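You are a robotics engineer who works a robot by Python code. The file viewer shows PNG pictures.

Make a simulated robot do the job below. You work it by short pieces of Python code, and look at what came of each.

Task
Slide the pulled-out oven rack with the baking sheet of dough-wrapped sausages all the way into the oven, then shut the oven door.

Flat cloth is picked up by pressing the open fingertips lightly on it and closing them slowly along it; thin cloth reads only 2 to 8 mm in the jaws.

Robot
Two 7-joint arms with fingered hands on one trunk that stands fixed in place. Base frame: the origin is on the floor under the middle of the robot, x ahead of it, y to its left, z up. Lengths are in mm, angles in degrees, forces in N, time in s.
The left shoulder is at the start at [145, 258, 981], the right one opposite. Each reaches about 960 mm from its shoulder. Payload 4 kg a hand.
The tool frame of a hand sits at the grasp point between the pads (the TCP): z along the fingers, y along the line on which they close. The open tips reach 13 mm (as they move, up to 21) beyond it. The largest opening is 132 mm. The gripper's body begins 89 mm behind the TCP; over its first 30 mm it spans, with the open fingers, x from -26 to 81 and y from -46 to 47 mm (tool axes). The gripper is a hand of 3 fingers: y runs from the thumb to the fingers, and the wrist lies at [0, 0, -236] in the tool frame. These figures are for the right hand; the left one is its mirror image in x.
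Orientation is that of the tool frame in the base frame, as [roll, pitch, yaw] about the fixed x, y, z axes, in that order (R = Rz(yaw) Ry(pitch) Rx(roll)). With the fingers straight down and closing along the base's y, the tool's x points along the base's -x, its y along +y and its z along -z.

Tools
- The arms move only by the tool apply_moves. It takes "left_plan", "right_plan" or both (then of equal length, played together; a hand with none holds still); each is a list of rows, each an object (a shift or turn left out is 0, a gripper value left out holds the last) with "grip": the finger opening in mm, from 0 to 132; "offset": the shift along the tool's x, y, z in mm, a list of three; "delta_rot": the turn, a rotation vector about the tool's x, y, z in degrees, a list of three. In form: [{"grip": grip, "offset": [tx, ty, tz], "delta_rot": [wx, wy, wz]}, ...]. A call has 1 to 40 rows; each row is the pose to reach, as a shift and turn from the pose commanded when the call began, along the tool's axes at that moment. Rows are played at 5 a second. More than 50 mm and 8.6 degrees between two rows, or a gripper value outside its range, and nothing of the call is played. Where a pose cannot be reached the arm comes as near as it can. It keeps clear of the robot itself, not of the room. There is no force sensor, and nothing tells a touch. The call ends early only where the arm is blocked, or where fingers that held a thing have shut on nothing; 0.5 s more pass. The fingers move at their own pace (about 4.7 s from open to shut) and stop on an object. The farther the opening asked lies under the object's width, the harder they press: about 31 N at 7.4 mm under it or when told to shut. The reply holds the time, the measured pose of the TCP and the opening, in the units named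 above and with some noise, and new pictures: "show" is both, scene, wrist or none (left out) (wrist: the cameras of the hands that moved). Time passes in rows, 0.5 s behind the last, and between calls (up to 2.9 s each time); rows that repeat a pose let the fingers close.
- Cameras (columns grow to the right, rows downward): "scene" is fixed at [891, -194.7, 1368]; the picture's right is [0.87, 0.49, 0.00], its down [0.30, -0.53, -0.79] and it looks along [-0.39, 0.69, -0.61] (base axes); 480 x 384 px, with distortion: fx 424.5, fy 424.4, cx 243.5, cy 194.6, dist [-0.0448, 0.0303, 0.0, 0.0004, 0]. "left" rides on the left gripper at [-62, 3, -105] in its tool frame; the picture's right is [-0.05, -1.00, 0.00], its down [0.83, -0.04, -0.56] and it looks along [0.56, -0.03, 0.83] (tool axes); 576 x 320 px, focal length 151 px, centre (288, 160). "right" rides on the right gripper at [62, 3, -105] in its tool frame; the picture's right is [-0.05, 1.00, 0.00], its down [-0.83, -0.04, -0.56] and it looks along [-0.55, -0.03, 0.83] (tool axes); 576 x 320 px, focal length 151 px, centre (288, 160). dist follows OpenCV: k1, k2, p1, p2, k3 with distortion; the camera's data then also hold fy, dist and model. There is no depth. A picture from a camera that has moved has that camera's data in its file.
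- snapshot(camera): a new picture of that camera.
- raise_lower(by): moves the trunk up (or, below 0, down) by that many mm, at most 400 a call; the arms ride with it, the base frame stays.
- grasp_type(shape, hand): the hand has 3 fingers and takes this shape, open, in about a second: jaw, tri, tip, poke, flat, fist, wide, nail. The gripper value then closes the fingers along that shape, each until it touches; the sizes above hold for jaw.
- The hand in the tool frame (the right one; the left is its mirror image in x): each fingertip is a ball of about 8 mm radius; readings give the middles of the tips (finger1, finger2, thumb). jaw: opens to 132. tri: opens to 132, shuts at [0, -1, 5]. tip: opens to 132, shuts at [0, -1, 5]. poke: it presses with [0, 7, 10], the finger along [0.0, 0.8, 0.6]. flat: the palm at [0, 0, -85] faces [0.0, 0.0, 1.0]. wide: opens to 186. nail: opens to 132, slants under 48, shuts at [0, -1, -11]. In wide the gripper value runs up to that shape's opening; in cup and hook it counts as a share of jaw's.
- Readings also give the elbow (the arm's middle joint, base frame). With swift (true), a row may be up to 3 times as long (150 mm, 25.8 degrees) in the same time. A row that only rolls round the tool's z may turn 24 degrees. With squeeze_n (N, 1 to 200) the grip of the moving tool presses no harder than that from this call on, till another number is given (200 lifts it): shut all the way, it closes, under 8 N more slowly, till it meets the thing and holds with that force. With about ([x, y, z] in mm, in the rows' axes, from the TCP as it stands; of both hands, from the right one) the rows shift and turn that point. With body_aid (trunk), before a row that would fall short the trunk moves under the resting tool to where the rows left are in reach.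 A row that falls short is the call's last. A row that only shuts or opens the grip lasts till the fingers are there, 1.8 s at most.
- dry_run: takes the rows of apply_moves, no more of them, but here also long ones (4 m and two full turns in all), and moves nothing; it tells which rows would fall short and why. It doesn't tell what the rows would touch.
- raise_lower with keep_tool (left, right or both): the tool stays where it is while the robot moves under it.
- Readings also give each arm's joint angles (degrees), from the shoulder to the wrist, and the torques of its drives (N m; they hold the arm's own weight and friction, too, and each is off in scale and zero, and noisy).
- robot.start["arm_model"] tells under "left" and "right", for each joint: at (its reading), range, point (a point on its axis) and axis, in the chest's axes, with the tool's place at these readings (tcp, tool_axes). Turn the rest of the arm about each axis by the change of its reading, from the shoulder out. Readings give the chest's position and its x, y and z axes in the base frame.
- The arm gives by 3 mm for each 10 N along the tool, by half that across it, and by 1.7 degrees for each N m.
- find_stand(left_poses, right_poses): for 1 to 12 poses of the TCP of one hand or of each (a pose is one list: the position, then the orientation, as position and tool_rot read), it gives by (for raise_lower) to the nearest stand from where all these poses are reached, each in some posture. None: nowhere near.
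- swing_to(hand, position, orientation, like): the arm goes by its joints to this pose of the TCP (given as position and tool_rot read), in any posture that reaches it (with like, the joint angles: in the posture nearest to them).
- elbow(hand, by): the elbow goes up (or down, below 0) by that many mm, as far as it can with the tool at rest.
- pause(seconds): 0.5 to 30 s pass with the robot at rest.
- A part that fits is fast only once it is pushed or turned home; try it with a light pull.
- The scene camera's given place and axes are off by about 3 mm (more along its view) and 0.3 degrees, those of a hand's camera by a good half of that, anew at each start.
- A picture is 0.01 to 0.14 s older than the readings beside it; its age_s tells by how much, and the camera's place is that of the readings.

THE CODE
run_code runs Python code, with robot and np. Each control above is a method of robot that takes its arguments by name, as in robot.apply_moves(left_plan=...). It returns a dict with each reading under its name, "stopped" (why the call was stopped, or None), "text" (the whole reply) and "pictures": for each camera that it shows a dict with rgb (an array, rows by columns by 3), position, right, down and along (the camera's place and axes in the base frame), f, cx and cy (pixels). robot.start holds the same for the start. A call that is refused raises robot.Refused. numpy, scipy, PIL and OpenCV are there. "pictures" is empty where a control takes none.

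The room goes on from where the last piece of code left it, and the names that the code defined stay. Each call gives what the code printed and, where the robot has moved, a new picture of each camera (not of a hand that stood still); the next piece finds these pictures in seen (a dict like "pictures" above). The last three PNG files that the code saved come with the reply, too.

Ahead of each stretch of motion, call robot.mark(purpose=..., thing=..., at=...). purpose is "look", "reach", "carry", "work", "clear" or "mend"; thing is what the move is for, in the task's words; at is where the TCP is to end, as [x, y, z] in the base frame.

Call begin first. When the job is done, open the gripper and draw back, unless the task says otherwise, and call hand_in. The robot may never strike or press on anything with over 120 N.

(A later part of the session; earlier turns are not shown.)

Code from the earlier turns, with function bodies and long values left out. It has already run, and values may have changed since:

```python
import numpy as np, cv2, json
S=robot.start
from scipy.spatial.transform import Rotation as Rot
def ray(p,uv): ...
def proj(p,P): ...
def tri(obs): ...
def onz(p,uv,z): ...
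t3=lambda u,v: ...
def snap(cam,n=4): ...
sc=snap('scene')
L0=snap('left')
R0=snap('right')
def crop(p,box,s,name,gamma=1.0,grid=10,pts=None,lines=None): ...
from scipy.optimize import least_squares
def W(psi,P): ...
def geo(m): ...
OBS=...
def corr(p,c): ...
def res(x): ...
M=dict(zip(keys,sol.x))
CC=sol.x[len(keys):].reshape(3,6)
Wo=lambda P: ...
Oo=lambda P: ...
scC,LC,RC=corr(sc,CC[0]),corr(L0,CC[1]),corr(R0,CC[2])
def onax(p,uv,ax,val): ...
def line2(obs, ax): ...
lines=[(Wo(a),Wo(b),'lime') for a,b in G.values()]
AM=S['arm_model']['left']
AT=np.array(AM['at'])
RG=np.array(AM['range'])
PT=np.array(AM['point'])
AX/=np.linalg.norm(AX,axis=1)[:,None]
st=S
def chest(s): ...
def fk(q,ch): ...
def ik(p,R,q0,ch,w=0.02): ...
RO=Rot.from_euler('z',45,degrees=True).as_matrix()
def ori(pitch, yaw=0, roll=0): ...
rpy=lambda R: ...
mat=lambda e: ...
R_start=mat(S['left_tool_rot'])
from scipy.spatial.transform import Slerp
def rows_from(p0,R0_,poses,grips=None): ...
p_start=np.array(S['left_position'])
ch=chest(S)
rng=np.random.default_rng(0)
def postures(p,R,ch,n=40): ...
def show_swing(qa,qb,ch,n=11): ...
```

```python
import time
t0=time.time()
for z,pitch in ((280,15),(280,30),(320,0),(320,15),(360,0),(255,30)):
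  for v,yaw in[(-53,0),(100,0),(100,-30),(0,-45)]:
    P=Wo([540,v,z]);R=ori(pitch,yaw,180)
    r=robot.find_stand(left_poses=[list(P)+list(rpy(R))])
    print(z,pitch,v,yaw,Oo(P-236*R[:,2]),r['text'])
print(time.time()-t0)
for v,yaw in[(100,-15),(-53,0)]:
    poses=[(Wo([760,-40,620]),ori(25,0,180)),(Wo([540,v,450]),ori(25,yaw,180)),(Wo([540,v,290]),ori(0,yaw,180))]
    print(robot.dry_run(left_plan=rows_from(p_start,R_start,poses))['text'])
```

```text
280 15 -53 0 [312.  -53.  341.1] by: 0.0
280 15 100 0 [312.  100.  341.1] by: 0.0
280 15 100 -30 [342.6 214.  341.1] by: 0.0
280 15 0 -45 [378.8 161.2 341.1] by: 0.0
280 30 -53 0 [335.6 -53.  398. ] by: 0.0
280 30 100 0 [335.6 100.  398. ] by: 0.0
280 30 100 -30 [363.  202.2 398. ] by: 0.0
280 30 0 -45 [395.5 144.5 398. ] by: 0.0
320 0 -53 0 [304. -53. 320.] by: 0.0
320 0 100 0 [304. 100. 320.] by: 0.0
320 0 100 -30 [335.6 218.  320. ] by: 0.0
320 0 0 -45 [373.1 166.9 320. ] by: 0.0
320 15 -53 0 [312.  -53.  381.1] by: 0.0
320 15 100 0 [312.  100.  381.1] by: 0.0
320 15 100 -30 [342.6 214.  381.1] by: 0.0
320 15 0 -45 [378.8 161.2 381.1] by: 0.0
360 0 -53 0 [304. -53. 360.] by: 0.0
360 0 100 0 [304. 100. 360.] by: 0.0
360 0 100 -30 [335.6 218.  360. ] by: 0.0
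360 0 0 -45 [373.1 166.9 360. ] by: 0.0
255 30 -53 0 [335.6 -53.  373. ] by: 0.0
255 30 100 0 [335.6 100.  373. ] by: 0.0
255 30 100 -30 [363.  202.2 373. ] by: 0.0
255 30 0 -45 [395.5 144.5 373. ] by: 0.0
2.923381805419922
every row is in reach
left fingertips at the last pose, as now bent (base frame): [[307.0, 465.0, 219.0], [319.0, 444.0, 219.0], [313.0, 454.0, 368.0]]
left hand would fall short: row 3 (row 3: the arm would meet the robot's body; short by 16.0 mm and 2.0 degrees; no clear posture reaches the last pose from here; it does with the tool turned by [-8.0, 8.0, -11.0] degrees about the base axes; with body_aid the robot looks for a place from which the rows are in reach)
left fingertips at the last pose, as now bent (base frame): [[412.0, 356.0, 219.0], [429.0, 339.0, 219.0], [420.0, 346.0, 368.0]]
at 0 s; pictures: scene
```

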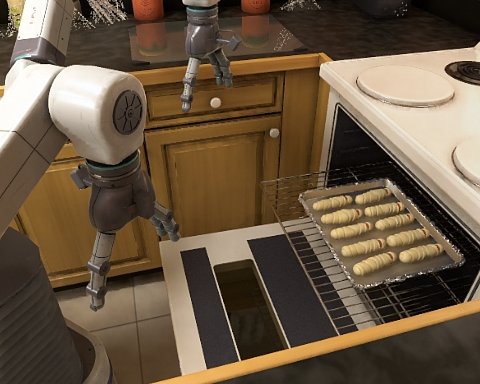

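```python
for v,yaw,z in[(100,-15,280),(100,-15,270),(100,-15,260),(100,-15,240),(0,-20,275),(0,-20,255),(-53,-30,275),(40,0,275),(0,0,275)]:
    poses=[(Wo([760,-40,620]),ori(25,0,180)),(Wo([540,v,450]),ori(25,yaw,180)),(Wo([540,v,z]),ori(0,yaw,180))]
    print(v,yaw,z,robot.dry_run(left_plan=rows_from(p_start,R_start,poses))['text'].split('\n')[0])
print()
for u,v,yaw,z in[(460,100,0,290),(460,150,0,290),(460,100,-15,290),(460,50,-30,290),(460,0,-30,290),(460,-50,-40,290)]:
    poses=[(Wo([760,-40,620]),ori(25,0,180)),(Wo([u,v,450]),ori(25,yaw,180)),(Wo([u,v,z]),ori(0,yaw,180))]
    print(u,v,yaw,z,robot.dry_run(left_plan=rows_from(p_start,R_start,poses))['text'].split('\n')[0])
```

```text
100 -15 280 every row is in reach
100 -15 270 every row is in reach
100 -15 260 left hand would fall short: row 3 (row 3: the arm is stretched; short by 6.0 mm and 1.0 degrees; another posture of the arm reaches the last pose; with body_aid the robot looks for a place from which the rows are in reach)
100 -15 240 left hand would fall short: row 3 (row 3: joint 4 at its end (1 is at the shoulder); short by 19.0 mm and 2.0 degrees; the last pose is in reach with the trunk moved by -50.0 mm; with body_aid the robot looks for a place from which the rows are in reach)
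0 -20 275 left hand would fall short: row 3 (row 3: the arm would meet the robot's body; short by 6.0 mm and 1.0 degrees; the last pose is in reach with the trunk moved by -50.0 mm; with body_aid the robot looks for a place from which the rows are in reach)
0 -20 255 left hand would fall short: row 3 (row 3: the arm would meet the robot's body; short by 19.0 mm and 2.0 degrees; no clear posture reaches the last pose from here; it does with the tool turned by [-6.0, 14.0, 0.0] degrees about the base axes; with body_aid the robot looks for a place from which the rows are in reach)
-53 -30 275 every row is in reach
40 0 275 left hand would fall short: row 3 (row 3: the arm would meet the robot's body; short by 14.0 mm and 2.0 degrees; no clear posture reaches the last pose from here; it does with the tool turned by [-8.0, 8.0, -11.0] degrees about the base axes; with body_aid the robot looks for a place from which the rows are in reach)
0 0 275 left hand would fall short: row 3 (row 3: the arm would meet the robot's body; short by 22.0 mm and 3.0 degrees; no clear posture reaches the last pose from here; it does with the tool turned by [-8.0, 8.0, -11.0] degrees about the base axes; with body_aid the robot looks for a place from which the rows are in reach)

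460 100 0 290 left hand would fall short: row 3 (row 3: the arm would meet the robot's body; short by 10.0 mm and 2.0 degrees; no clear posture reaches the last pose from here; it does with the tool turned by [-8.0, 8.0, -11.0] degrees about the base axes; with body_aid the robot looks for a place from which the rows are in reach)
460 150 0 290 left hand would fall short: row 3 (row 3: the arm would meet the robot's body; short by 4.0 mm and 1.0 degrees; no clear posture reaches the last pose from here; it does with the tool turned by [-8.0, 8.0, -11.0] degrees about the base axes; with body_aid the robot looks for a place from which the rows are in reach)
460 100 -15 290 every row is in reach
460 50 -30 290 every row is in reach
460 0 -30 290 left hand would fall short: row 3 (row 3: the arm would meet the robot's body; short by 4.0 mm and 1.0 degrees; no clear posture reaches the last pose from here; it does with the tool turned by [-3.0, 10.0, -11.0] degrees about the base axes; with body_aid the robot looks for a place from which the rows are in reach)
460 -50 -40 290 every row is in reach
at 0 s; pictures: scene
```

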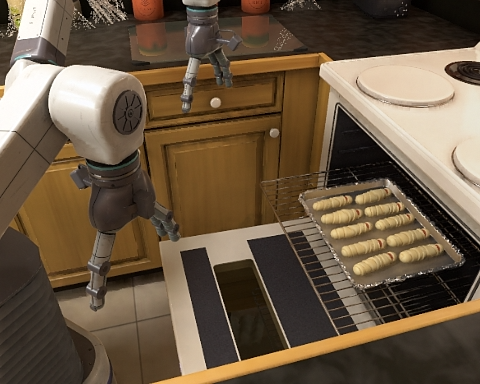

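```python
def jac(q,ch):
    c,C=ch;R=np.eye(3);t=np.zeros(3);pts=[];axs=[]
    Rs=Rot.from_rotvec(AX*np.radians(np.array(q)-AT)[:,None]).as_matrix()
    for i in range(7):
        pts.append(R@PT[i]+t);axs.append(R@AX[i])
        t=t+R@(PT[i]-Rs[i]@PT[i]);R=R@Rs[i]
    p=c+C@(R@np.array(AM['tcp'])+t);T=C@R@np.array(AM['tool_axes']).T
    pts=np.array(pts)@C.T+c;axs=np.array(axs)@C.T
    return p,T,pts,np.vstack([np.cross(axs,p-pts).T/1000,axs.T*0.3])
def track(q,poses,ch,sub=4,lam=0.02):
    q=np.array(q,float);out=[]
    for P,R in poses:
        for k in range(sub*3):
            p,T,pts,J=jac(q,ch);e=np.r_[(P-p)/1000,0.3*Rot.from_matrix(R@T.T).as_rotvec()]
            n=np.linalg.norm(e)
            if n>0.012:e*=0.012/n
            free=np.ones(7,bool)
            for it in range(4):
                Jf=J*free;dq=np.degrees(Jf.T@np.linalg.solve(Jf@Jf.T+lam**2*np.eye(6),e))
                bad=((q+dq<RG[:,0])&(dq<0)|(q+dq>RG[:,1])&(dq>0))&free
                if not bad.any():break
                free&=~bad
            q=q+dq
        p,T,pts,J=jac(q,ch);out.append((q.copy(),np.linalg.norm(P-p),Oo(pts[3]),Oo(pts[5]),Oo(p)))
    return out
def path(keys,step=35,ang=6.5):
    out=[]
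    for (pa,Ra),(pb,Rb) in zip(keys[:-1],keys[1:]):
        n=int(np.ceil(max(np.linalg.norm(pb-pa)/step,np.degrees(Rot.from_matrix(Ra.T@Rb).magnitude())/ang,1)))
        sl=Slerp([0,1],Rot.from_matrix([Ra,Rb]))
        for i in range(1,n+1):out.append((pa+(pb-pa)*i/n,sl(i/n).as_matrix()))
    return out
def pr(tr,k=3):
    for i,(q,e,el,wr,p) in enumerate(tr):
        if i%k==0 or i==len(tr)-1:print(i,np.round(q),round(e),'el',np.round(el),'wr',np.round(wr),'tcp',np.round(p))
for pitch,roll in[(25,0),(25,180),(35,180)]:
    K=[(p_start,R_start),(Wo([760,-40,620]),ori(pitch,0,roll)),(Wo([827,-40,586]),ori(pitch,0,roll)),(Wo([1110,-40,586]),ori(pitch,0,roll))]
    print(robot.dry_run(left_plan=rows_from(p_start,R_start,K[1:]))['text'].split('\n')[0])
    pr(track(AT,path(K),ch))
```

```text
left hand would fall short: row 3 (row 3: joint 1, 2 at its end (1 is at the shoulder); short by 8.0 mm and 0.0 degrees; another posture of the arm reaches the last pose; with body_aid the robot looks for a place from which the rows are in reach)
0 [ 60. 137. -32. 114. -57.  85. -97.] 0 el [ 375.  337. 1187.] wr [ 632.   63. 1184.] tcp [653.  71. 948.]
3 [ 52. 134. -31. 125. -78.  66. -88.] 0 el [ 408.  319. 1191.] wr [ 596.   17. 1078.] tcp [682.  41. 859.]
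6 [  31.  126.  -21.  132. -112.   61.  -65.] 0 el [ 486.  274. 1177.] wr [567. -16. 954.] tcp [711.  10. 769.]
9 [  -4.  108.    2.  131. -152.   78.  -56.] 0 el [ 568.  255. 1057.] wr [549. -35. 817.] tcp [741. -20. 680.]
12 [ -40.  130.   14.  118. -164.   79.  -33.] 0 el [ 617.  109. 1052.] wr [568. -40. 709.] tcp [782. -40. 609.]
15 [ -44.  132.   15.  104. -164.   67.  -33.] 0 el [ 620.   92. 1039.] wr [644. -40. 686.] tcp [858. -40. 586.]
18 [ -48.  134.   16.   86. -161.   53.  -36.] 0 el [ 623.   81. 1024.] wr [739. -40. 686.] tcp [953. -40. 586.]
21 [ -58.  138.   20.   61. -155.   37.  -41.] 0 el [624.  52. 986.] wr [833. -40. 686.] tcp [1047.  -40.  586.]
23 [ -65.  146.   11.   41. -140.   22.  -43.] 12 el [617.  12. 952.] wr [888. -37. 696.] tcp [1101.  -38.  594.]
every row is in reach
0 [ 63. 137. -35. 111. -51.  86. -93.] 0 el [ 366.  344. 1182.] wr [ 642.   90. 1198.] tcp [649.  76. 962.]
3 [ 68. 138. -46. 118. -52.  69. -79.] 0 el [ 353.  359. 1166.] wr [ 632.  109. 1142.] tcp [665.  59. 913.]
6 [ 70. 139. -56. 125. -56.  49. -64.] 0 el [ 344.  365. 1160.] wr [ 614.  118. 1078.] tcp [681.  43. 864.]
9 [ 64. 139. -62. 130. -64.  25. -42.] 0 el [ 356.  351. 1177.] wr [ 591.  114. 1008.] tcp [696.  26. 815.]
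12 [ 30. 147. -58. 136. -49. -17. -33.] 0 el [ 425.  232. 1253.] wr [570.  95. 934.] tcp [712.  10. 767.]
15 [ 10. 139. -50. 138. -27. -46. -35.] 0 el [ 511.  193. 1211.] wr [552.  61. 860.] tcp [728.  -7. 718.]
18 [ -7. 121. -32. 134. -13. -68. -38.] 0 el [ 571.  217. 1106.] wr [543.  15. 788.] tcp [744. -23. 669.]
21 [-42. 114.   4. 125.  -4. -84. -30.] 0 el [ 604.  197. 1010.] wr [546. -40. 720.] tcp [760. -40. 620.]
24 [-48. 119.   8. 111.  -2. -74. -26.] 0 el [ 613.  170. 1002.] wr [613. -40. 686.] tcp [827. -40. 586.]
27 [-50. 122.  10.  96.   1. -60. -26.] 0 el [ 617.  152. 1001.] wr [707. -40. 686.] tcp [921. -40. 586.]
30 [-57. 127.  13.  76.   4. -45. -23.] 0 el [624. 118. 982.] wr [801. -40. 686.] tcp [1016.  -40.  586.]
33 [-66. 146. -13.  49.  11. -22.   6.] 7 el [619.  22. 950.] wr [891. -39. 692.] tcp [1105.  -39.  591.]
left hand would fall short: row 1 (row 1: joint 5 at its end (1 is at the shoulder); short by 14.0 mm and 5.0 degrees; another posture of the arm reaches the last pose; with body_aid the robot looks for a place from which the rows are in reach)
0 [ 62. 137. -35. 111. -51.  86. -93.] 0 el [ 368.  342. 1184.] wr [ 643.   88. 1198.] tcp [649.  76. 962.]
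3 [ 66. 138. -44. 117. -52.  70. -77.] 0 el [ 359.  353. 1173.] wr [ 636.  102. 1144.] tcp [665.  59. 913.]
6 [ 66. 138. -52. 123. -55.  52. -61.] 0 el [ 355.  355. 1170.] wr [ 622.  107. 1084.] tcp [681.  43. 864.]
9 [ 60. 139. -57. 128. -63.  31. -39.] 0 el [ 369.  340. 1187.] wr [ 604.  101. 1020.] tcp [696.  26. 815.]
12 [  34.  144.  -44.  130. -100.    9.   28.] 0 el [ 422.  249. 1244.] wr [587.  82. 953.] tcp [712.  10. 767.]
15 [  52.  118.  -50.  134. -138.   41.   65.] 0 el [ 472.  333. 1113.] wr [572.  51. 885.] tcp [728.  -7. 718.]
18 [  54.  101.  -54.  132. -156.   61.   88.] 0 el [ 521.  322. 1025.] wr [564.  10. 819.] tcp [744. -23. 669.]
21 [  80.   86.  -82.  124. -164.   75.  105.] 3 el [556. 284. 954.] wr [571. -42. 763.] tcp [761. -41. 623.]
24 [ 124.   76. -134.  110. -164.   65.  114.] 0 el [589. 234. 978.] wr [633. -40. 722.] tcp [827. -40. 586.]
27 [ 123.   70. -133.   92. -157.   52.  109.] 0 el [603. 203. 982.] wr [728. -40. 722.] tcp [921. -40. 586.]
30 [ 119.   61. -132.   68. -147.   37.  102.] 0 el [618. 150. 975.] wr [822. -40. 722.] tcp [1016.  -40.  586.]
33 [ 104.   47. -127.   29. -109.   19.   68.] 0 el [620.  75. 919.] wr [916. -40. 722.] tcp [1110.  -40.  586.]
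at 0 s; pictures: scene
```

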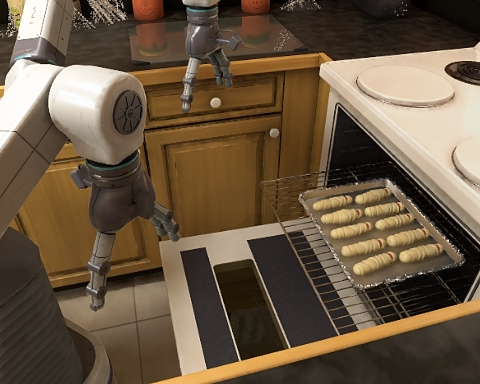

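```python
B180=np.array([[0,-1,0],[0,0,-1],[1,0,0]],float).T
def o2(pitch,yaw=0): return RO@Rot.from_euler('YZ',[pitch,yaw],degrees=True).as_matrix()@B180
def arcpt(th,H=(1055,315),rel=(-75,520)):
    a=np.radians(90-th);c,s=np.cos(a),np.sin(a)
    return H[0]+rel[0]*c-rel[1]*s,H[1]+rel[0]*s+rel[1]*c
def fullkeys(v,y0,y1,pk):
    K=[(Wo([750,-30,640]),o2(25,-5)),(Wo([827,-40,586]),o2(25,-5)),(Wo([1100,-40,586]),o2(25,-5)),(Wo([900,-40,590]),o2(20,-5)),(Wo([480,v+20,470]),o2(15,y0)),(Wo([460,v+20,280]),o2(0,y0)),(Wo([533,v,275]),o2(0,y0))]
    for th in range(10,91,10):
        u,z=arcpt(th);K.append((Wo([u,v,z]),o2(pk*th,np.interp(th,[0,35],[y0,y1]))))
    return K
for q0 in([30,82,-59,125,-18,-82,-55],[0,50,-10,122,-33,-71,-85],[-3,24,0,121,-40,-61,-105]):
    K=fullkeys(0,-30,0,0.5);q,e=ik(*K[0],np.array(q0,float),ch);print('start',q,e)
    pr(track(q,path(K),ch),4)
```

```text
start [ 29.   88.3 -59.8 127.  -20.5 -76.8 -49.9] 0.00200948559042847
0 [ 30.  85. -59. 121. -21. -73. -51.] 0 el [537. 303. 928.] wr [562. -13. 721.] tcp [776. -33. 622.]
4 [ 37.  75. -56.  98. -19. -56. -57.] 0 el [542. 276. 874.] wr [682. -19. 685.] tcp [895. -40. 586.]
8 [ 51.  62. -55.  68. -15. -37. -69.] 0 el [558. 214. 828.] wr [818. -19. 685.] tcp [1032.  -40.  586.]
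12 [ 51.  61. -54.  67. -19. -37. -67.] 0 el [556. 213. 824.] wr [817. -19. 681.] tcp [1033.  -40.  587.]
16 [ 36.  73. -55.  95. -26. -58. -55.] 0 el [538. 274. 861.] wr [679. -19. 671.] tcp [900. -40. 590.]
20 [ 23.  78. -60. 106. -42. -67. -38.] 0 el [525. 302. 885.] wr [552.  30. 626.] tcp [771. -22. 553.]
24 [ 14.  75. -68. 109. -60. -78. -31.] 0 el [505. 313. 864.] wr [430.  79. 581.] tcp [642.  -3. 516.]
28 [  8.  65. -75. 103. -76. -87. -28.] 0 el [465. 318. 817.] wr [311. 127. 535.] tcp [512.  15. 479.]
32 [ 10.  45. -78.  71. -84. -92. -20.] 0 el [397. 275. 725.] wr [267. 138. 402.] tcp [470.  20. 375.]
36 [ 18.  17. -78.  19. -86. -93.  -0.] 0 el [313. 154. 650.] wr [280. 132. 278.] tcp [484.  13. 278.]
40 [ 15.  35. -73.  56. -79. -88. -18.] 0 el [378. 229. 690.] wr [311.  86. 351.] tcp [530.   0. 331.]
44 [  7.  52. -65.  96. -66. -92. -38.] 0 el [422. 295. 755.] wr [322.  41. 499.] tcp [550.   0. 452.]
48 [  5.  66. -56. 123. -49. -97. -51.] 0 el [468. 319. 822.] wr [370.   6. 639.] tcp [595.   0. 565.]
52 [  5.  92. -45. 141. -22. -94. -47.] 0 el [537. 309. 963.] wr [449.   0. 765.] tcp [663.  -0. 665.]
56 [ 26. 116. -47. 142.   5. -70. -46.] 0 el [ 520.  290. 1111.] wr [554.   0. 869.] tcp [756.   0. 745.]
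60 [ 27. 122. -34. 128.  31. -51. -63.] 0 el [ 507.  279. 1147.] wr [677.   0. 949.] tcp [863.  -0. 802.]
64 [  9. 125. -14. 104.  62. -38. -88.] 0 el [ 541.  223. 1156.] wr [ 813.    0. 1002.] tcp [980.   0. 835.]
start [-11.6  50.6  -4.2 125.1 -31.6 -65.9 -84.3] 0.003098042031330378
0 [ -7.  51.  -6. 119. -31. -63. -83.] 0 el [408. 326. 780.] wr [562. -13. 721.] tcp [776. -33. 622.]
4 [ 13.  51. -14.  96. -25. -50. -85.] 0 el [457. 274. 760.] wr [682. -19. 685.] tcp [895. -40. 586.]
8 [ 38.  48. -22.  68. -19. -35. -92.] 0 el [515. 194. 758.] wr [818. -19. 685.] tcp [1032.  -40.  586.]
12 [ 37.  47. -21.  67. -23. -34. -90.] 0 el [513. 191. 754.] wr [817. -19. 681.] tcp [1033.  -40.  587.]
16 [ 13.  48. -13.  93. -35. -48. -81.] 0 el [449. 268. 749.] wr [679. -19. 671.] tcp [900. -40. 590.]
20 [-11.  46.  -7. 105. -56. -46. -64.] 0 el [375. 329. 767.] wr [552.  30. 626.] tcp [771. -22. 553.]
24 [-26.  44.  -9. 107. -82. -48. -43.] 0 el [327. 365. 799.] wr [430.  79. 581.] tcp [642.  -3. 516.]
28 [ -32.   43.  -19.  102. -102.  -58.  -28.] 0 el [304. 376. 813.] wr [311. 127. 535.] tcp [512.  15. 479.]
32 [ -15.   30.  -29.   72. -119.  -69.  -16.] 0 el [276. 313. 733.] wr [267. 138. 402.] tcp [470.  20. 375.]
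36 [  10.   14.  -31.   22. -131.  -86.    1.] 0 el [290. 167. 652.] wr [280. 132. 278.] tcp [484.  13. 278.]
40 [  -4.   22.  -26.   57. -119.  -69.  -15.] 0 el [276. 250. 686.] wr [311.  86. 351.] tcp [530.   0. 331.]
44 [ -21.   22.  -15.   95. -100.  -59.  -42.] 0 el [225. 312. 738.] wr [322.  41. 499.] tcp [550.   0. 452.]
48 [-26.  17.  -7. 120. -78. -55. -74.] 0 el [186. 311. 751.] wr [370.   6. 639.] tcp [595.   0. 565.]
52 [ -19.   20.   -0.  137.  -47.  -63. -106.] 0 el [227. 300. 728.] wr [449.   0. 765.] tcp [663.   0. 665.]
56 [  -0.   31.   10.  139.  -15.  -81. -123.] 0 el [347. 272. 707.] wr [554.   0. 869.] tcp [756.   0. 745.]
60 [  22.   43.   14.  124.    8.  -89. -131.] 0 el [465. 234. 737.] wr [677.   0. 949.] tcp [863.  -0. 802.]
64 [  47.   52.    2.   98.   22.  -88. -138.] 0 el [552. 194. 803.] wr [ 813.    0. 1002.] tcp [980.   0. 835.]
start [  -7.1   26.5    2.3  124.5  -35.4  -56.8 -106.6] 0.0014801080040415327
0 [  -4.   27.    2.  119.  -35.  -54. -106.] 0 el [316. 271. 701.] wr [562. -13. 721.] tcp [776. -33. 622.]
4 [  13.   32.    0.   96.  -28.  -45. -105.] 0 el [396. 226. 694.] wr [682. -19. 685.] tcp [895. -40. 586.]
8 [  36.   37.   -6.   67.  -21.  -33. -109.] 0 el [488. 159. 719.] wr [818. -19. 685.] tcp [1032.  -40.  586.]
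12 [  36.   36.   -6.   66.  -25.  -31. -107.] 0 el [485. 156. 717.] wr [817. -19. 681.] tcp [1033.  -40.  587.]
16 [  13.   30.    2.   93.  -38.  -40. -100.] 0 el [386. 216. 686.] wr [679. -19. 671.] tcp [900. -40. 590.]
20 [ -8.  19.   8. 104. -60. -28. -86.] 0 el [266. 262. 694.] wr [552.  30. 626.] tcp [771. -22. 553.]
24 [ -26.   19.    8.  107. -102.  -25.  -42.] 0 el [203. 321. 754.] wr [430.  79. 581.] tcp [642.  -3. 516.]
28 [ -37.   27.   -3.  104. -120.  -43.  -21.] 0 el [213. 364. 807.] wr [311. 127. 535.] tcp [512.  15. 479.]
32 [ -21.   21.  -13.   74. -136.  -61.  -10.] 0 el [222. 306. 734.] wr [267. 138. 402.] tcp [470.  20. 375.]
36 [   7.   11.  -14.   24. -148.  -82.    3.] 0 el [276. 170. 653.] wr [280. 132. 278.] tcp [484.  13. 278.]
40 [  -8.   14.  -10.   59. -135.  -62.  -11.] 0 el [235. 240. 685.] wr [311.  86. 351.] tcp [530.   0. 331.]
44 [ -25.    7.   -1.   96. -118.  -45.  -36.] 0 el [148. 273. 736.] wr [322.  41. 499.] tcp [550.  -0. 452.]
48 [-26. -14.   8. 120. -95. -27. -77.] 0 el [ 64. 191. 746.] wr [370.   6. 639.] tcp [595.   0. 565.]
52 [ -13.  -10.    6.  137.  -48.  -47. -131.] 0 el [120. 167. 696.] wr [449.   0. 765.] tcp [663.  -0. 665.]
56 [  12.    6.   14.  137.  -23.  -77. -149.] 0 el [284. 141. 646.] wr [554.   0. 869.] tcp [756.  -0. 745.]
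60 [  35.   19.   19.  121.   -8.  -92. -155.] 0 el [435. 102. 676.] wr [677.   0. 949.] tcp [863.   0. 802.]
64 [  57.   30.   15.   94.    1.  -92. -158.] 0 el [537.  78. 753.] wr [ 813.    0. 1002.] tcp [980.   0. 835.]
at 0 s; pictures: none, as the robot has not moved
```

```python
def rep(r):
    global st
    st=r
    p=np.array(r['left_position']);R=mat(r['left_tool_rot'])
    e=Rot.from_matrix(RO.T@R@B180.T).as_euler('YZX',degrees=True)
    print('stopped',r['stopped'],'t',r['clock'],'tcp',Oo(p),'pitch/yaw/roll',e,'grip',r['left_gripper_width'])
    print(' q',r['left_joint angles'],'tau',r['left_joint torques'],'el',Oo(r['left_elbow']))
    print(' tips',r['left_fingertips'],'chest',r['chest position'],'R el',r['right_elbow'],r['right_position'])
PA,RA=Wo([755,-35,632]),o2(25,-5)
qA,e=ik(PA,RA,np.array([29,86,-60,127,-20,-77,-50.]),ch);print(qA,e);show_swing(AT,qA,ch)
robot.mark(purpose='reach',thing='oven rack',at=PA.tolist())
r=robot.swing_to(hand='left',position=PA.tolist(),orientation=rpy(RA).tolist(),like=qA.tolist());rep(r);print(r['text'])
cmd=(PA,RA)
```

```text
[ 29.5  86.2 -59.6 125.1 -20.8 -76.3 -51. ] 0.0002304717067496469
0.0 tcp [638.3  83.4 983.9] z [0.0, -0.0, -1.0] wr [ 637.4   83.9 1220.2] el [ 364.1  339.  1189.2] dev 0
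0.1 tcp [673.2  18.8 939.5] z [0.06, -0.21, -0.98] wr [ 659.9   69.3 1170. ] el [ 396.8  337.  1176.1] dev 49
0.2 tcp [699.8 -42.4 903.5] z [0.1, -0.41, -0.9] wr [ 675.3   55.2 1117.4] el [ 427.3  334.  1159.4] dev 97
0.3 tcp [722.2 -94.8 874.3] z [0.16, -0.58, -0.8] wr [ 683.3   41.8 1063.2] el [ 454.8  330.3 1139.1] dev 138
0.4 tcp [ 743.  -134.   848.6] z [0.25, -0.69, -0.68] wr [ 683.7   29.5 1008.7] el [ 479.1  326.3 1115.7] dev 168
0.5 tcp [ 763.2 -157.1  822.5] z [0.37, -0.74, -0.56] wr [676.6  18.5 954.8] el [ 499.6  322.  1089.5] dev 183
0.6 tcp [ 781.1 -162.8  792.3] z [0.5, -0.73, -0.47] wr [662.1   9.  902.6] el [ 516.1  317.7 1060.9] dev 182
0.7 tcp [ 793.4 -151.2  756.2] z [0.65, -0.64, -0.41] wr [640.8   0.9 853.3] el [ 528.3  313.7 1030.5] dev 162
0.8 tcp [ 795.5 -123.9  715. ] z [0.77, -0.5, -0.39] wr [613.2  -5.6 807.7] el [535.9 310.1 998.8] dev 123
0.9 tcp [783.4 -83.8 671.8] z [0.86, -0.31, -0.4] wr [579.8 -10.6 766.9] el [538.9 306.9 966.4] dev 68
1.0 tcp [755. -35. 632.] z [0.9, -0.09, -0.42] wr [541.6 -14.4 731.5] el [537.2 304.3 933.8] dev 0
stopped None t 5.1 tcp [755.1 -36.3 632.7] pitch/yaw/roll [24.9 -5.1  0. ] grip 131.9
 q [27.9, 87.1, -58.3, 126.3, -21.0, -77.0, -50.5] tau [4.46, 15.45, 6.55, 2.42, -0.71, -0.36, -0.1] el [534.1 304.3 939.6]
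 tips [[-12.2, 74.7, 5.4], [11.1, 74.1, 5.5], [0.2, -74.5, 4.4]] chest [114.5, 2.5, 995.6] R el [487.6, -257.2, 1013.0] [558.7, 83.7, 930.6]
clock: 5.1
left_position: [559.6, 508.3, 632.7]
left_tool_rot: [-114.8, -2.1, -49.6]
left_gripper_width: 131.9
left_shape: jaw
left_fingertips: [[-12.2, 74.7, 5.4], [11.1, 74.1, 5.5], [0.2, -74.5, 4.4]]
left_joint angles: [27.9, 87.1, -58.3, 126.3, -21.0, -77.0, -50.5]
left_joint torques: [4.46, 15.45, 6.55, 2.42, -0.71, -0.36, -0.1]
left_elbow: [162.5, 592.9, 939.6]
right_position: [558.7, 83.7, 930.6]
right_tool_rot: [-179.7, -0.1, -179.9]
right_gripper_width: 131.8
right_shape: jaw
right_fingertips: [[12.2, 73.8, 5.4], [-11.5, 73.8, 5.0], [0.6, -75.4, 4.3]]
right_joint angles: [116.7, 5.0, -64.2, 97.8, 96.2, -115.4, 4.7]
right_joint torques: [21.93, 1.26, 8.94, -0.11, -0.74, 0.06, -0.01]
right_elbow: [487.6, -257.2, 1013.0]
trunk travel left (down, up): [-53.0, 409.0]
chest position: [114.5, 2.5, 995.6]
chest axes: [[0.909, -0.0008, -0.4167], [0.0, 1.0, -0.002], [0.4167, 0.0019, 0.909]]
at 5 s; pictures: scene, left
```

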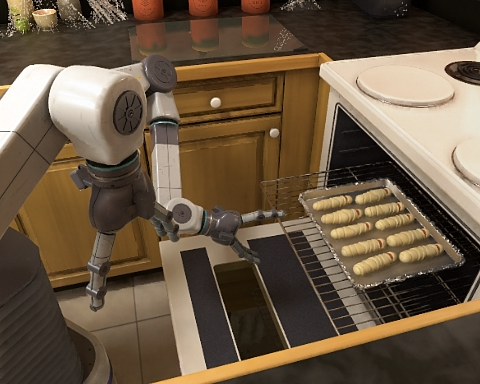

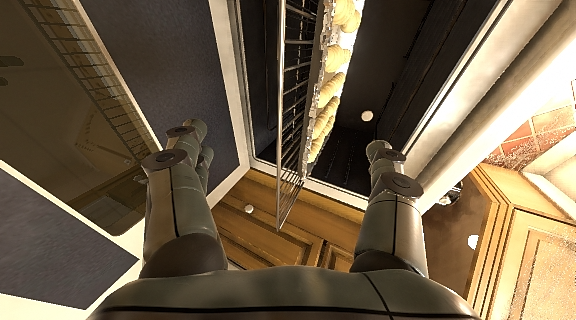

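```python
L1=seen['left'];sc1=seen['scene']
L1C=corr(L1,CC[1])
crop(L1C,(220,0,420,250),6,'a.png',0.7,10)
crop(L1C,(0,0,576,320),3,'b.png',0.7,20,lines=lines)
def tipsW(s):
    return np.array(s['left_position'])+np.array(s['left_fingertips'])@mat(s['left_tool_rot']).T
rt=np.array(st['right_position'])+np.array(st['right_fingertips'])@mat(st['right_tool_rot']).T
crop(corr(sc1,CC[0]),(70,150,330,330),6,'c.png',0.7,10,pts=np.vstack([tipsW(st),rt]))
```

```text
at 5 s; pictures: a.png, b.png, c.png
```

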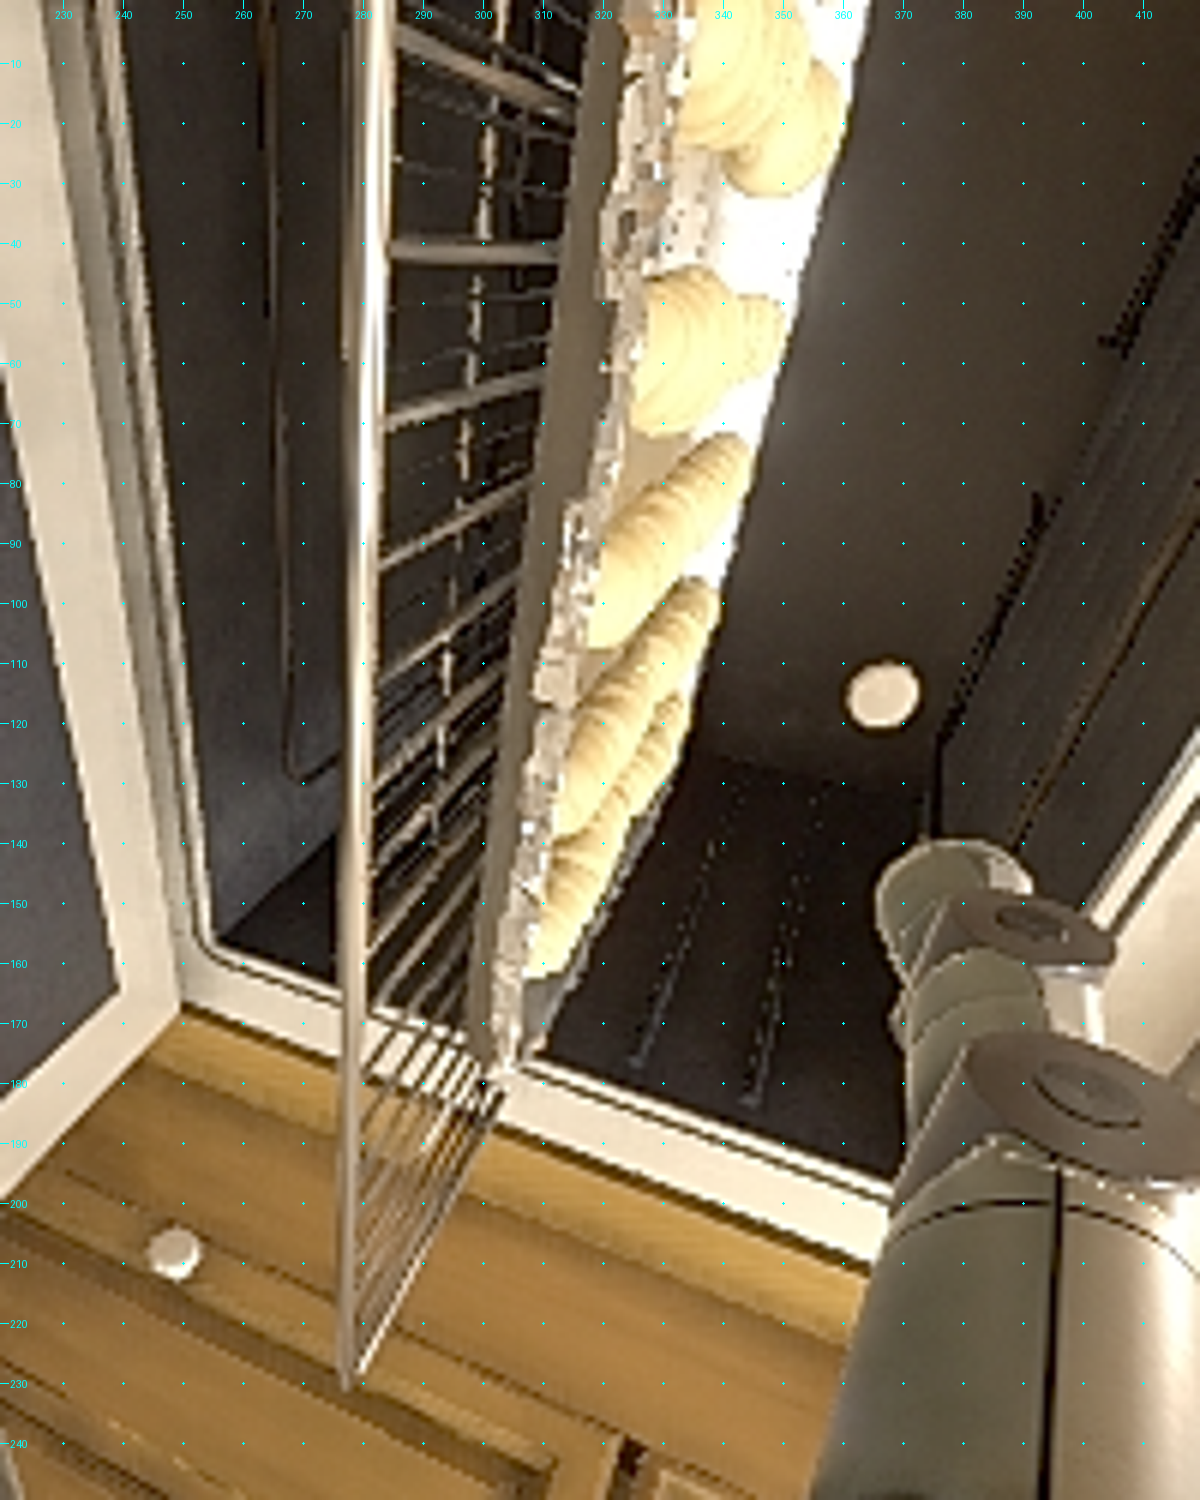

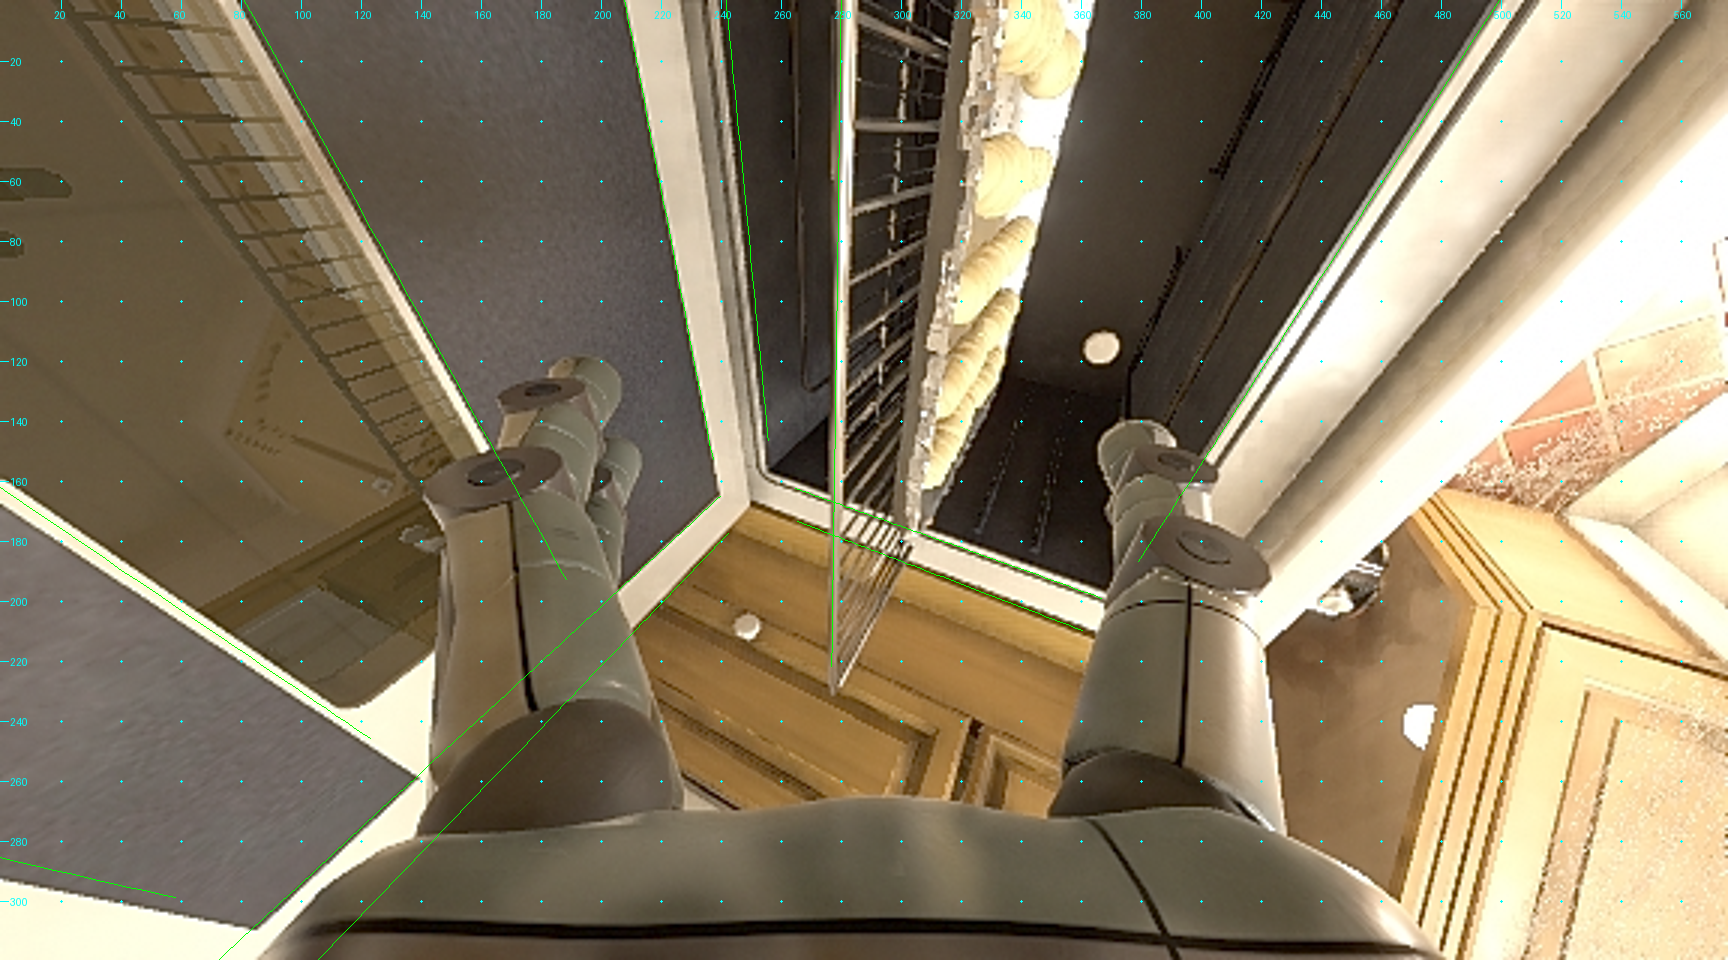

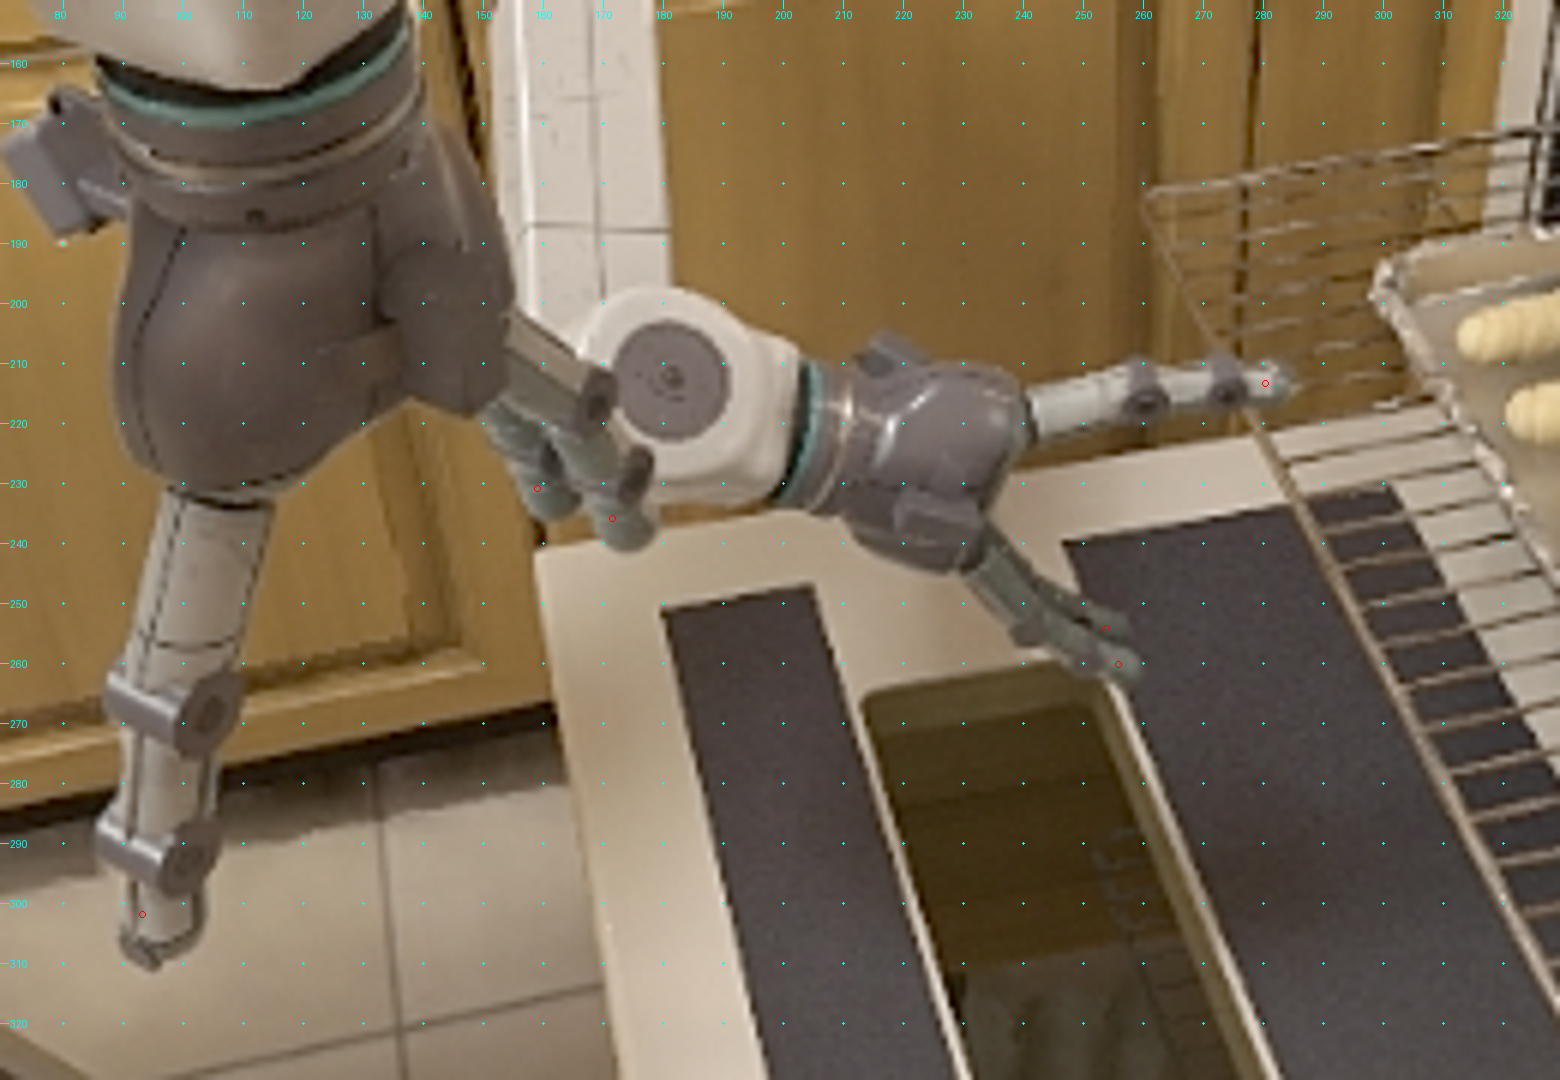

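```python
OBS.append(('left',L1,[('rf',282.3,10),('rf',280.5,90),('rf',278.4,160),('rf rR',277.2,230),('u4 bR',239.5,164.8),('u2 bR',139.3,258.5),('u1 bR',85,309.3),('u4',220,61),('u3',*t3(245,0)),('cb cR',255.3,156.2),('cb',240,0),('cR',360,193.7),('oR',350,206.5),('oR',260,171.2),('ct',400,148.5),('ct',419,121.5),('vR',221,197)]))
par0=dict(M);par0['rR']=-355;keys=list(par0)
geo0=geo
def geo(m):
    G=geo0(m);G['rR']=((850,m['rR'],m['zR']),(1100,m['rR'],m['zR']));return G
sol=least_squares(res,np.r_[[par0[k] for k in keys],CC.ravel()],loss='soft_l1')
sd=np.sqrt(np.diag(np.linalg.inv(sol.jac.T@sol.jac)))
M=dict(zip(keys,sol.x));CC=sol.x[len(keys):].reshape(3,6)
print({k:(round(M[k],1),round(s_,1)) for k,s_ in zip(keys,sd)})
print(np.round(CC,2).tolist());print(sol.fun)
scC,LC,RC,L1C=corr(sc,CC[0]),corr(L0,CC[1]),corr(R0,CC[2]),corr(L1,CC[1])
for uv in[(286,6.3),(285,40.8),(284,70),(283,93.5),(282.5,113),(282,130),(281.5,144),(281,158.5)]:print('wire',onax(L1C,uv,0,M['uR']+3))
print('sheet base',onax(L1C,(312,45),2,M['zR']+4))
print('lower rack front',line2([(scC,(408,315)),(L1C,(277,40))],1),line2([(scC,(401,317)),(L1C,(277,40))],1))
print('back top corner',onax(L1C,(376,124),1,M['cR']),onax(L1C,(376,124),2,M['ct']), onax(L1C,(345,126),1,M['cR']))
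print('rack back L',onax(scC,(389.5,161.5),2,M['zR']))
```

```text
{'psi': (np.float64(45.0), np.float64(0.1)), 'zd': (np.float64(324.1), np.float64(4.9)), 'sl': (np.float64(20.2), np.float64(2.0)), 'ue': (np.float64(492.2), np.float64(1.6)), 'u1': (np.float64(558.4), np.float64(1.5)), 'u2': (np.float64(644.8), np.float64(1.6)), 'u3': (np.float64(792.2), np.float64(1.9)), 'u4': (np.float64(998.8), np.float64(3.0)), 'vL': (np.float64(327.2), np.float64(4.0)), 'vR': (np.float64(-430.3), np.float64(3.0)), 'bL': (np.float64(260.4), np.float64(3.8)), 'bR': (np.float64(-359.4), np.float64(2.6)), 'uF': (np.float64(1068.9), np.float64(3.0)), 'cL': (np.float64(260.2), np.float64(3.9)), 'cR': (np.float64(-363.7), np.float64(3.2)), 'ct': (np.float64(807.8), np.float64(2.4)), 'cb': (np.float64(354.8), np.float64(4.4)), 'uR': (np.float64(826.7), np.float64(2.3)), 'zR': (np.float64(584.8), np.float64(4.0)), 'rL': (np.float64(247.4), np.float64(3.9)), 'rR': (np.float64(-341.5), np.float64(7.8))}
[[-0.39, 0.16, 0.11, -0.13, -0.43, 4.82], [0.08, 0.63, 0.21, -4.9, 2.29, -1.13], [0.02, 0.15, 0.01, 0.05, 0.08, 0.15]]
[ 2.3  1.3  0.1 -0.8  0.1 -0.8 -0.9 -1.2 -0.6 -2.   1.3 -0.4  0.3 -0.1 -1.1 -0.   0.3  0.  -0.8 -0.7  0.   0.4 -1.4 -0.2  2.6  3.1  0.1  0.8 -0.8
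  0.1 -0.2  3.5  0.   1.1  0.5  0.6 -0.5  1.4  0.2  0.8 -1.1 -0.5  0.   0.6  1.4 -0.1  0.6  0.3 -1.9 -0.7  0.3 -1.3 -0.2  0.   0.2 -1.9  1.3 -0.2
 -0.6 -0.1  0.8 -0.4 -1.5 -0.1  1.3  0.1 -1.1 -0.1 -2.   0.7  0.7  0.7  0.2  0.2  0.2  0.2  1.1 -1.1 -2.3  0.2  2.8 -0.2  0.9  0.3  0.3 -1.  -0.
 -0.   0.7  0.8  0.   0.2 -1.1 -0.   1.5  0.3 -0.5 -4.  -0.3 -2.1  4.1  0.7 -3.9  0.1 -4.  -1.3  0.5  0.4 -0.  -0.1  1.   0.3  2.5  1.  -2.5  1.1
 -0.4  0.1  0.6  0.   0.   0.   0.1]
wire [829.7  57.3 587. ]
wire [829.7  33.3 587.2]
wire [829.7   8.4 587.2]
wire [829.7 -15.9 586.9]
wire [829.7 -39.6 587.1]
wire [829.7 -63.7 587.2]
wire [829.7 -86.6 587.2]
wire [ 829.7 -113.8  587.2]
sheet base [914.1  30.3 588.8]
lower rack front (array([1089.1,  441. ]), array([0., 0.])) (array([1057.6,  457.7]), array([-0.,  0.]))
back top corner [1740.6 -363.7  829. ] [1597.3 -311.   807.8] [1598.8 -363.7  650.5]
rack back L [1281.8  242.6  584.8]
at 5 s; pictures: none, as the robot has not moved
```

```python
def go(poses,grips=None,show='none',**kw):
    global cmd
    rows=rows_from(cmd[0],cmd[1],poses,grips)
    if show!='none':kw['show']=show
    r=robot.apply_moves(left_plan=rows,**kw);rep(r)
    if r['stopped'] or 'short' in r['text']:
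        print(r['text'])
    cmd=poses[-1]
    print(' cmd',Oo(cmd[0]),'err',Oo(np.array(r['left_position'])-cmd[0]))
    return r
def dry(poses): 
    t=robot.dry_run(left_plan=rows_from(cmd[0],cmd[1],poses))['text'].split('\n')[0];print(t);return t.startswith('every')
def ease(a,b,n):
    sl=Slerp([0,1],Rot.from_matrix([a[1],b[1]]));out=[]
    for i in range(1,n+1):
        s=0.5-0.5*np.cos(np.pi*i/n);out.append((a[0]+(b[0]-a[0])*s,sl(min(s,1)).as_matrix()))
    return out
G1=(Wo([828.5,-51,585.5]),o2(22,-3))
dry([G1,(Wo([1110,-51,585.5]),G1[1])])
robot.mark(purpose='reach',thing='oven rack',at=G1[0].tolist())
r=go(ease(cmd,G1,14),[30]*14)
```

```text
every row is in reach
stopped None t 8.2 tcp [830.  -52.  585.9] pitch/yaw/roll [22.1 -2.9 -0.1] grip 28.9
 q [32.5, 74.1, -56.4, 107.6, -23.3, -70.5, -55.7] tau [7.02, 14.94, 8.03, 2.2, -0.71, -0.22, -0.06] el [534.4 282.7 866.4]
 tips [[-11.7, 22.2, 5.2], [12.8, 23.8, 5.6], [0.2, -23.8, 3.8]] chest [114.7, 2.6, 995.6] R el [487.6, -257.2, 1013.0] [558.8, 83.7, 930.6]
 cmd [828.5 -51.  585.5] err [ 1.5 -1.   0.4]
at 8 s; pictures: scene, left
```

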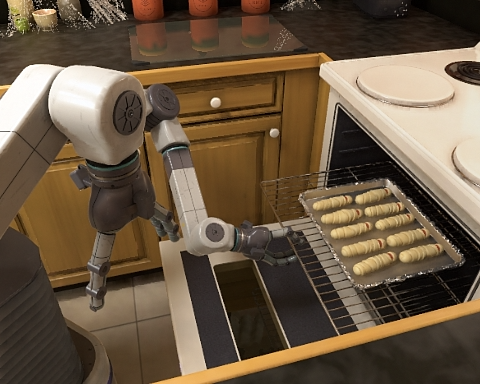

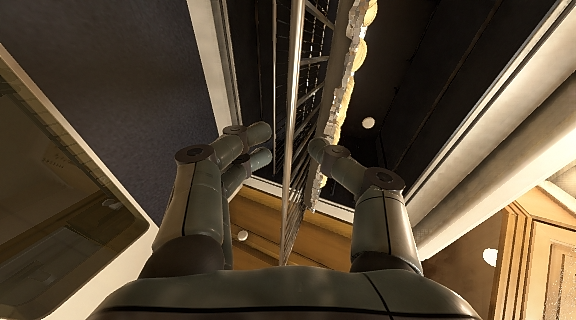

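```python
L2=seen['left'];sc2=seen['scene']
for c in (CC[1],np.zeros(6)):
    a,b=corr(L1,c),corr(L2,c)
    print(line2([(a,(282.3,10)),(a,(280.5,90)),(a,(278.4,160)),(b,(297.7,0)),(b,(287.8,150)),(scC,(300,261.5)),(scC,(338.4,334.5)),(corr(L0,c),(254.5,0))],1))
crop(L2,(160,40,420,280),5,'a.png',0.7,10,pts=np.vstack([tipsW(st),st['left_position']]))
crop(corr(sc2,CC[0]),(220,190,360,300),9,'b.png',0.7,10,pts=np.vstack([tipsW(st),st['left_position']]))
```

```text
(array([826.7, 584.2]), array([-0.7, -0.7,  0. ,  0.7,  0.5,  0.6, -0.3, -0. ]))
(array([825.4, 588.1]), array([-0.8, -0.6,  0.6,  0.2,  0.3,  0.9,  0. , -0.7]))
at 8 s; pictures: a.png, b.png
```

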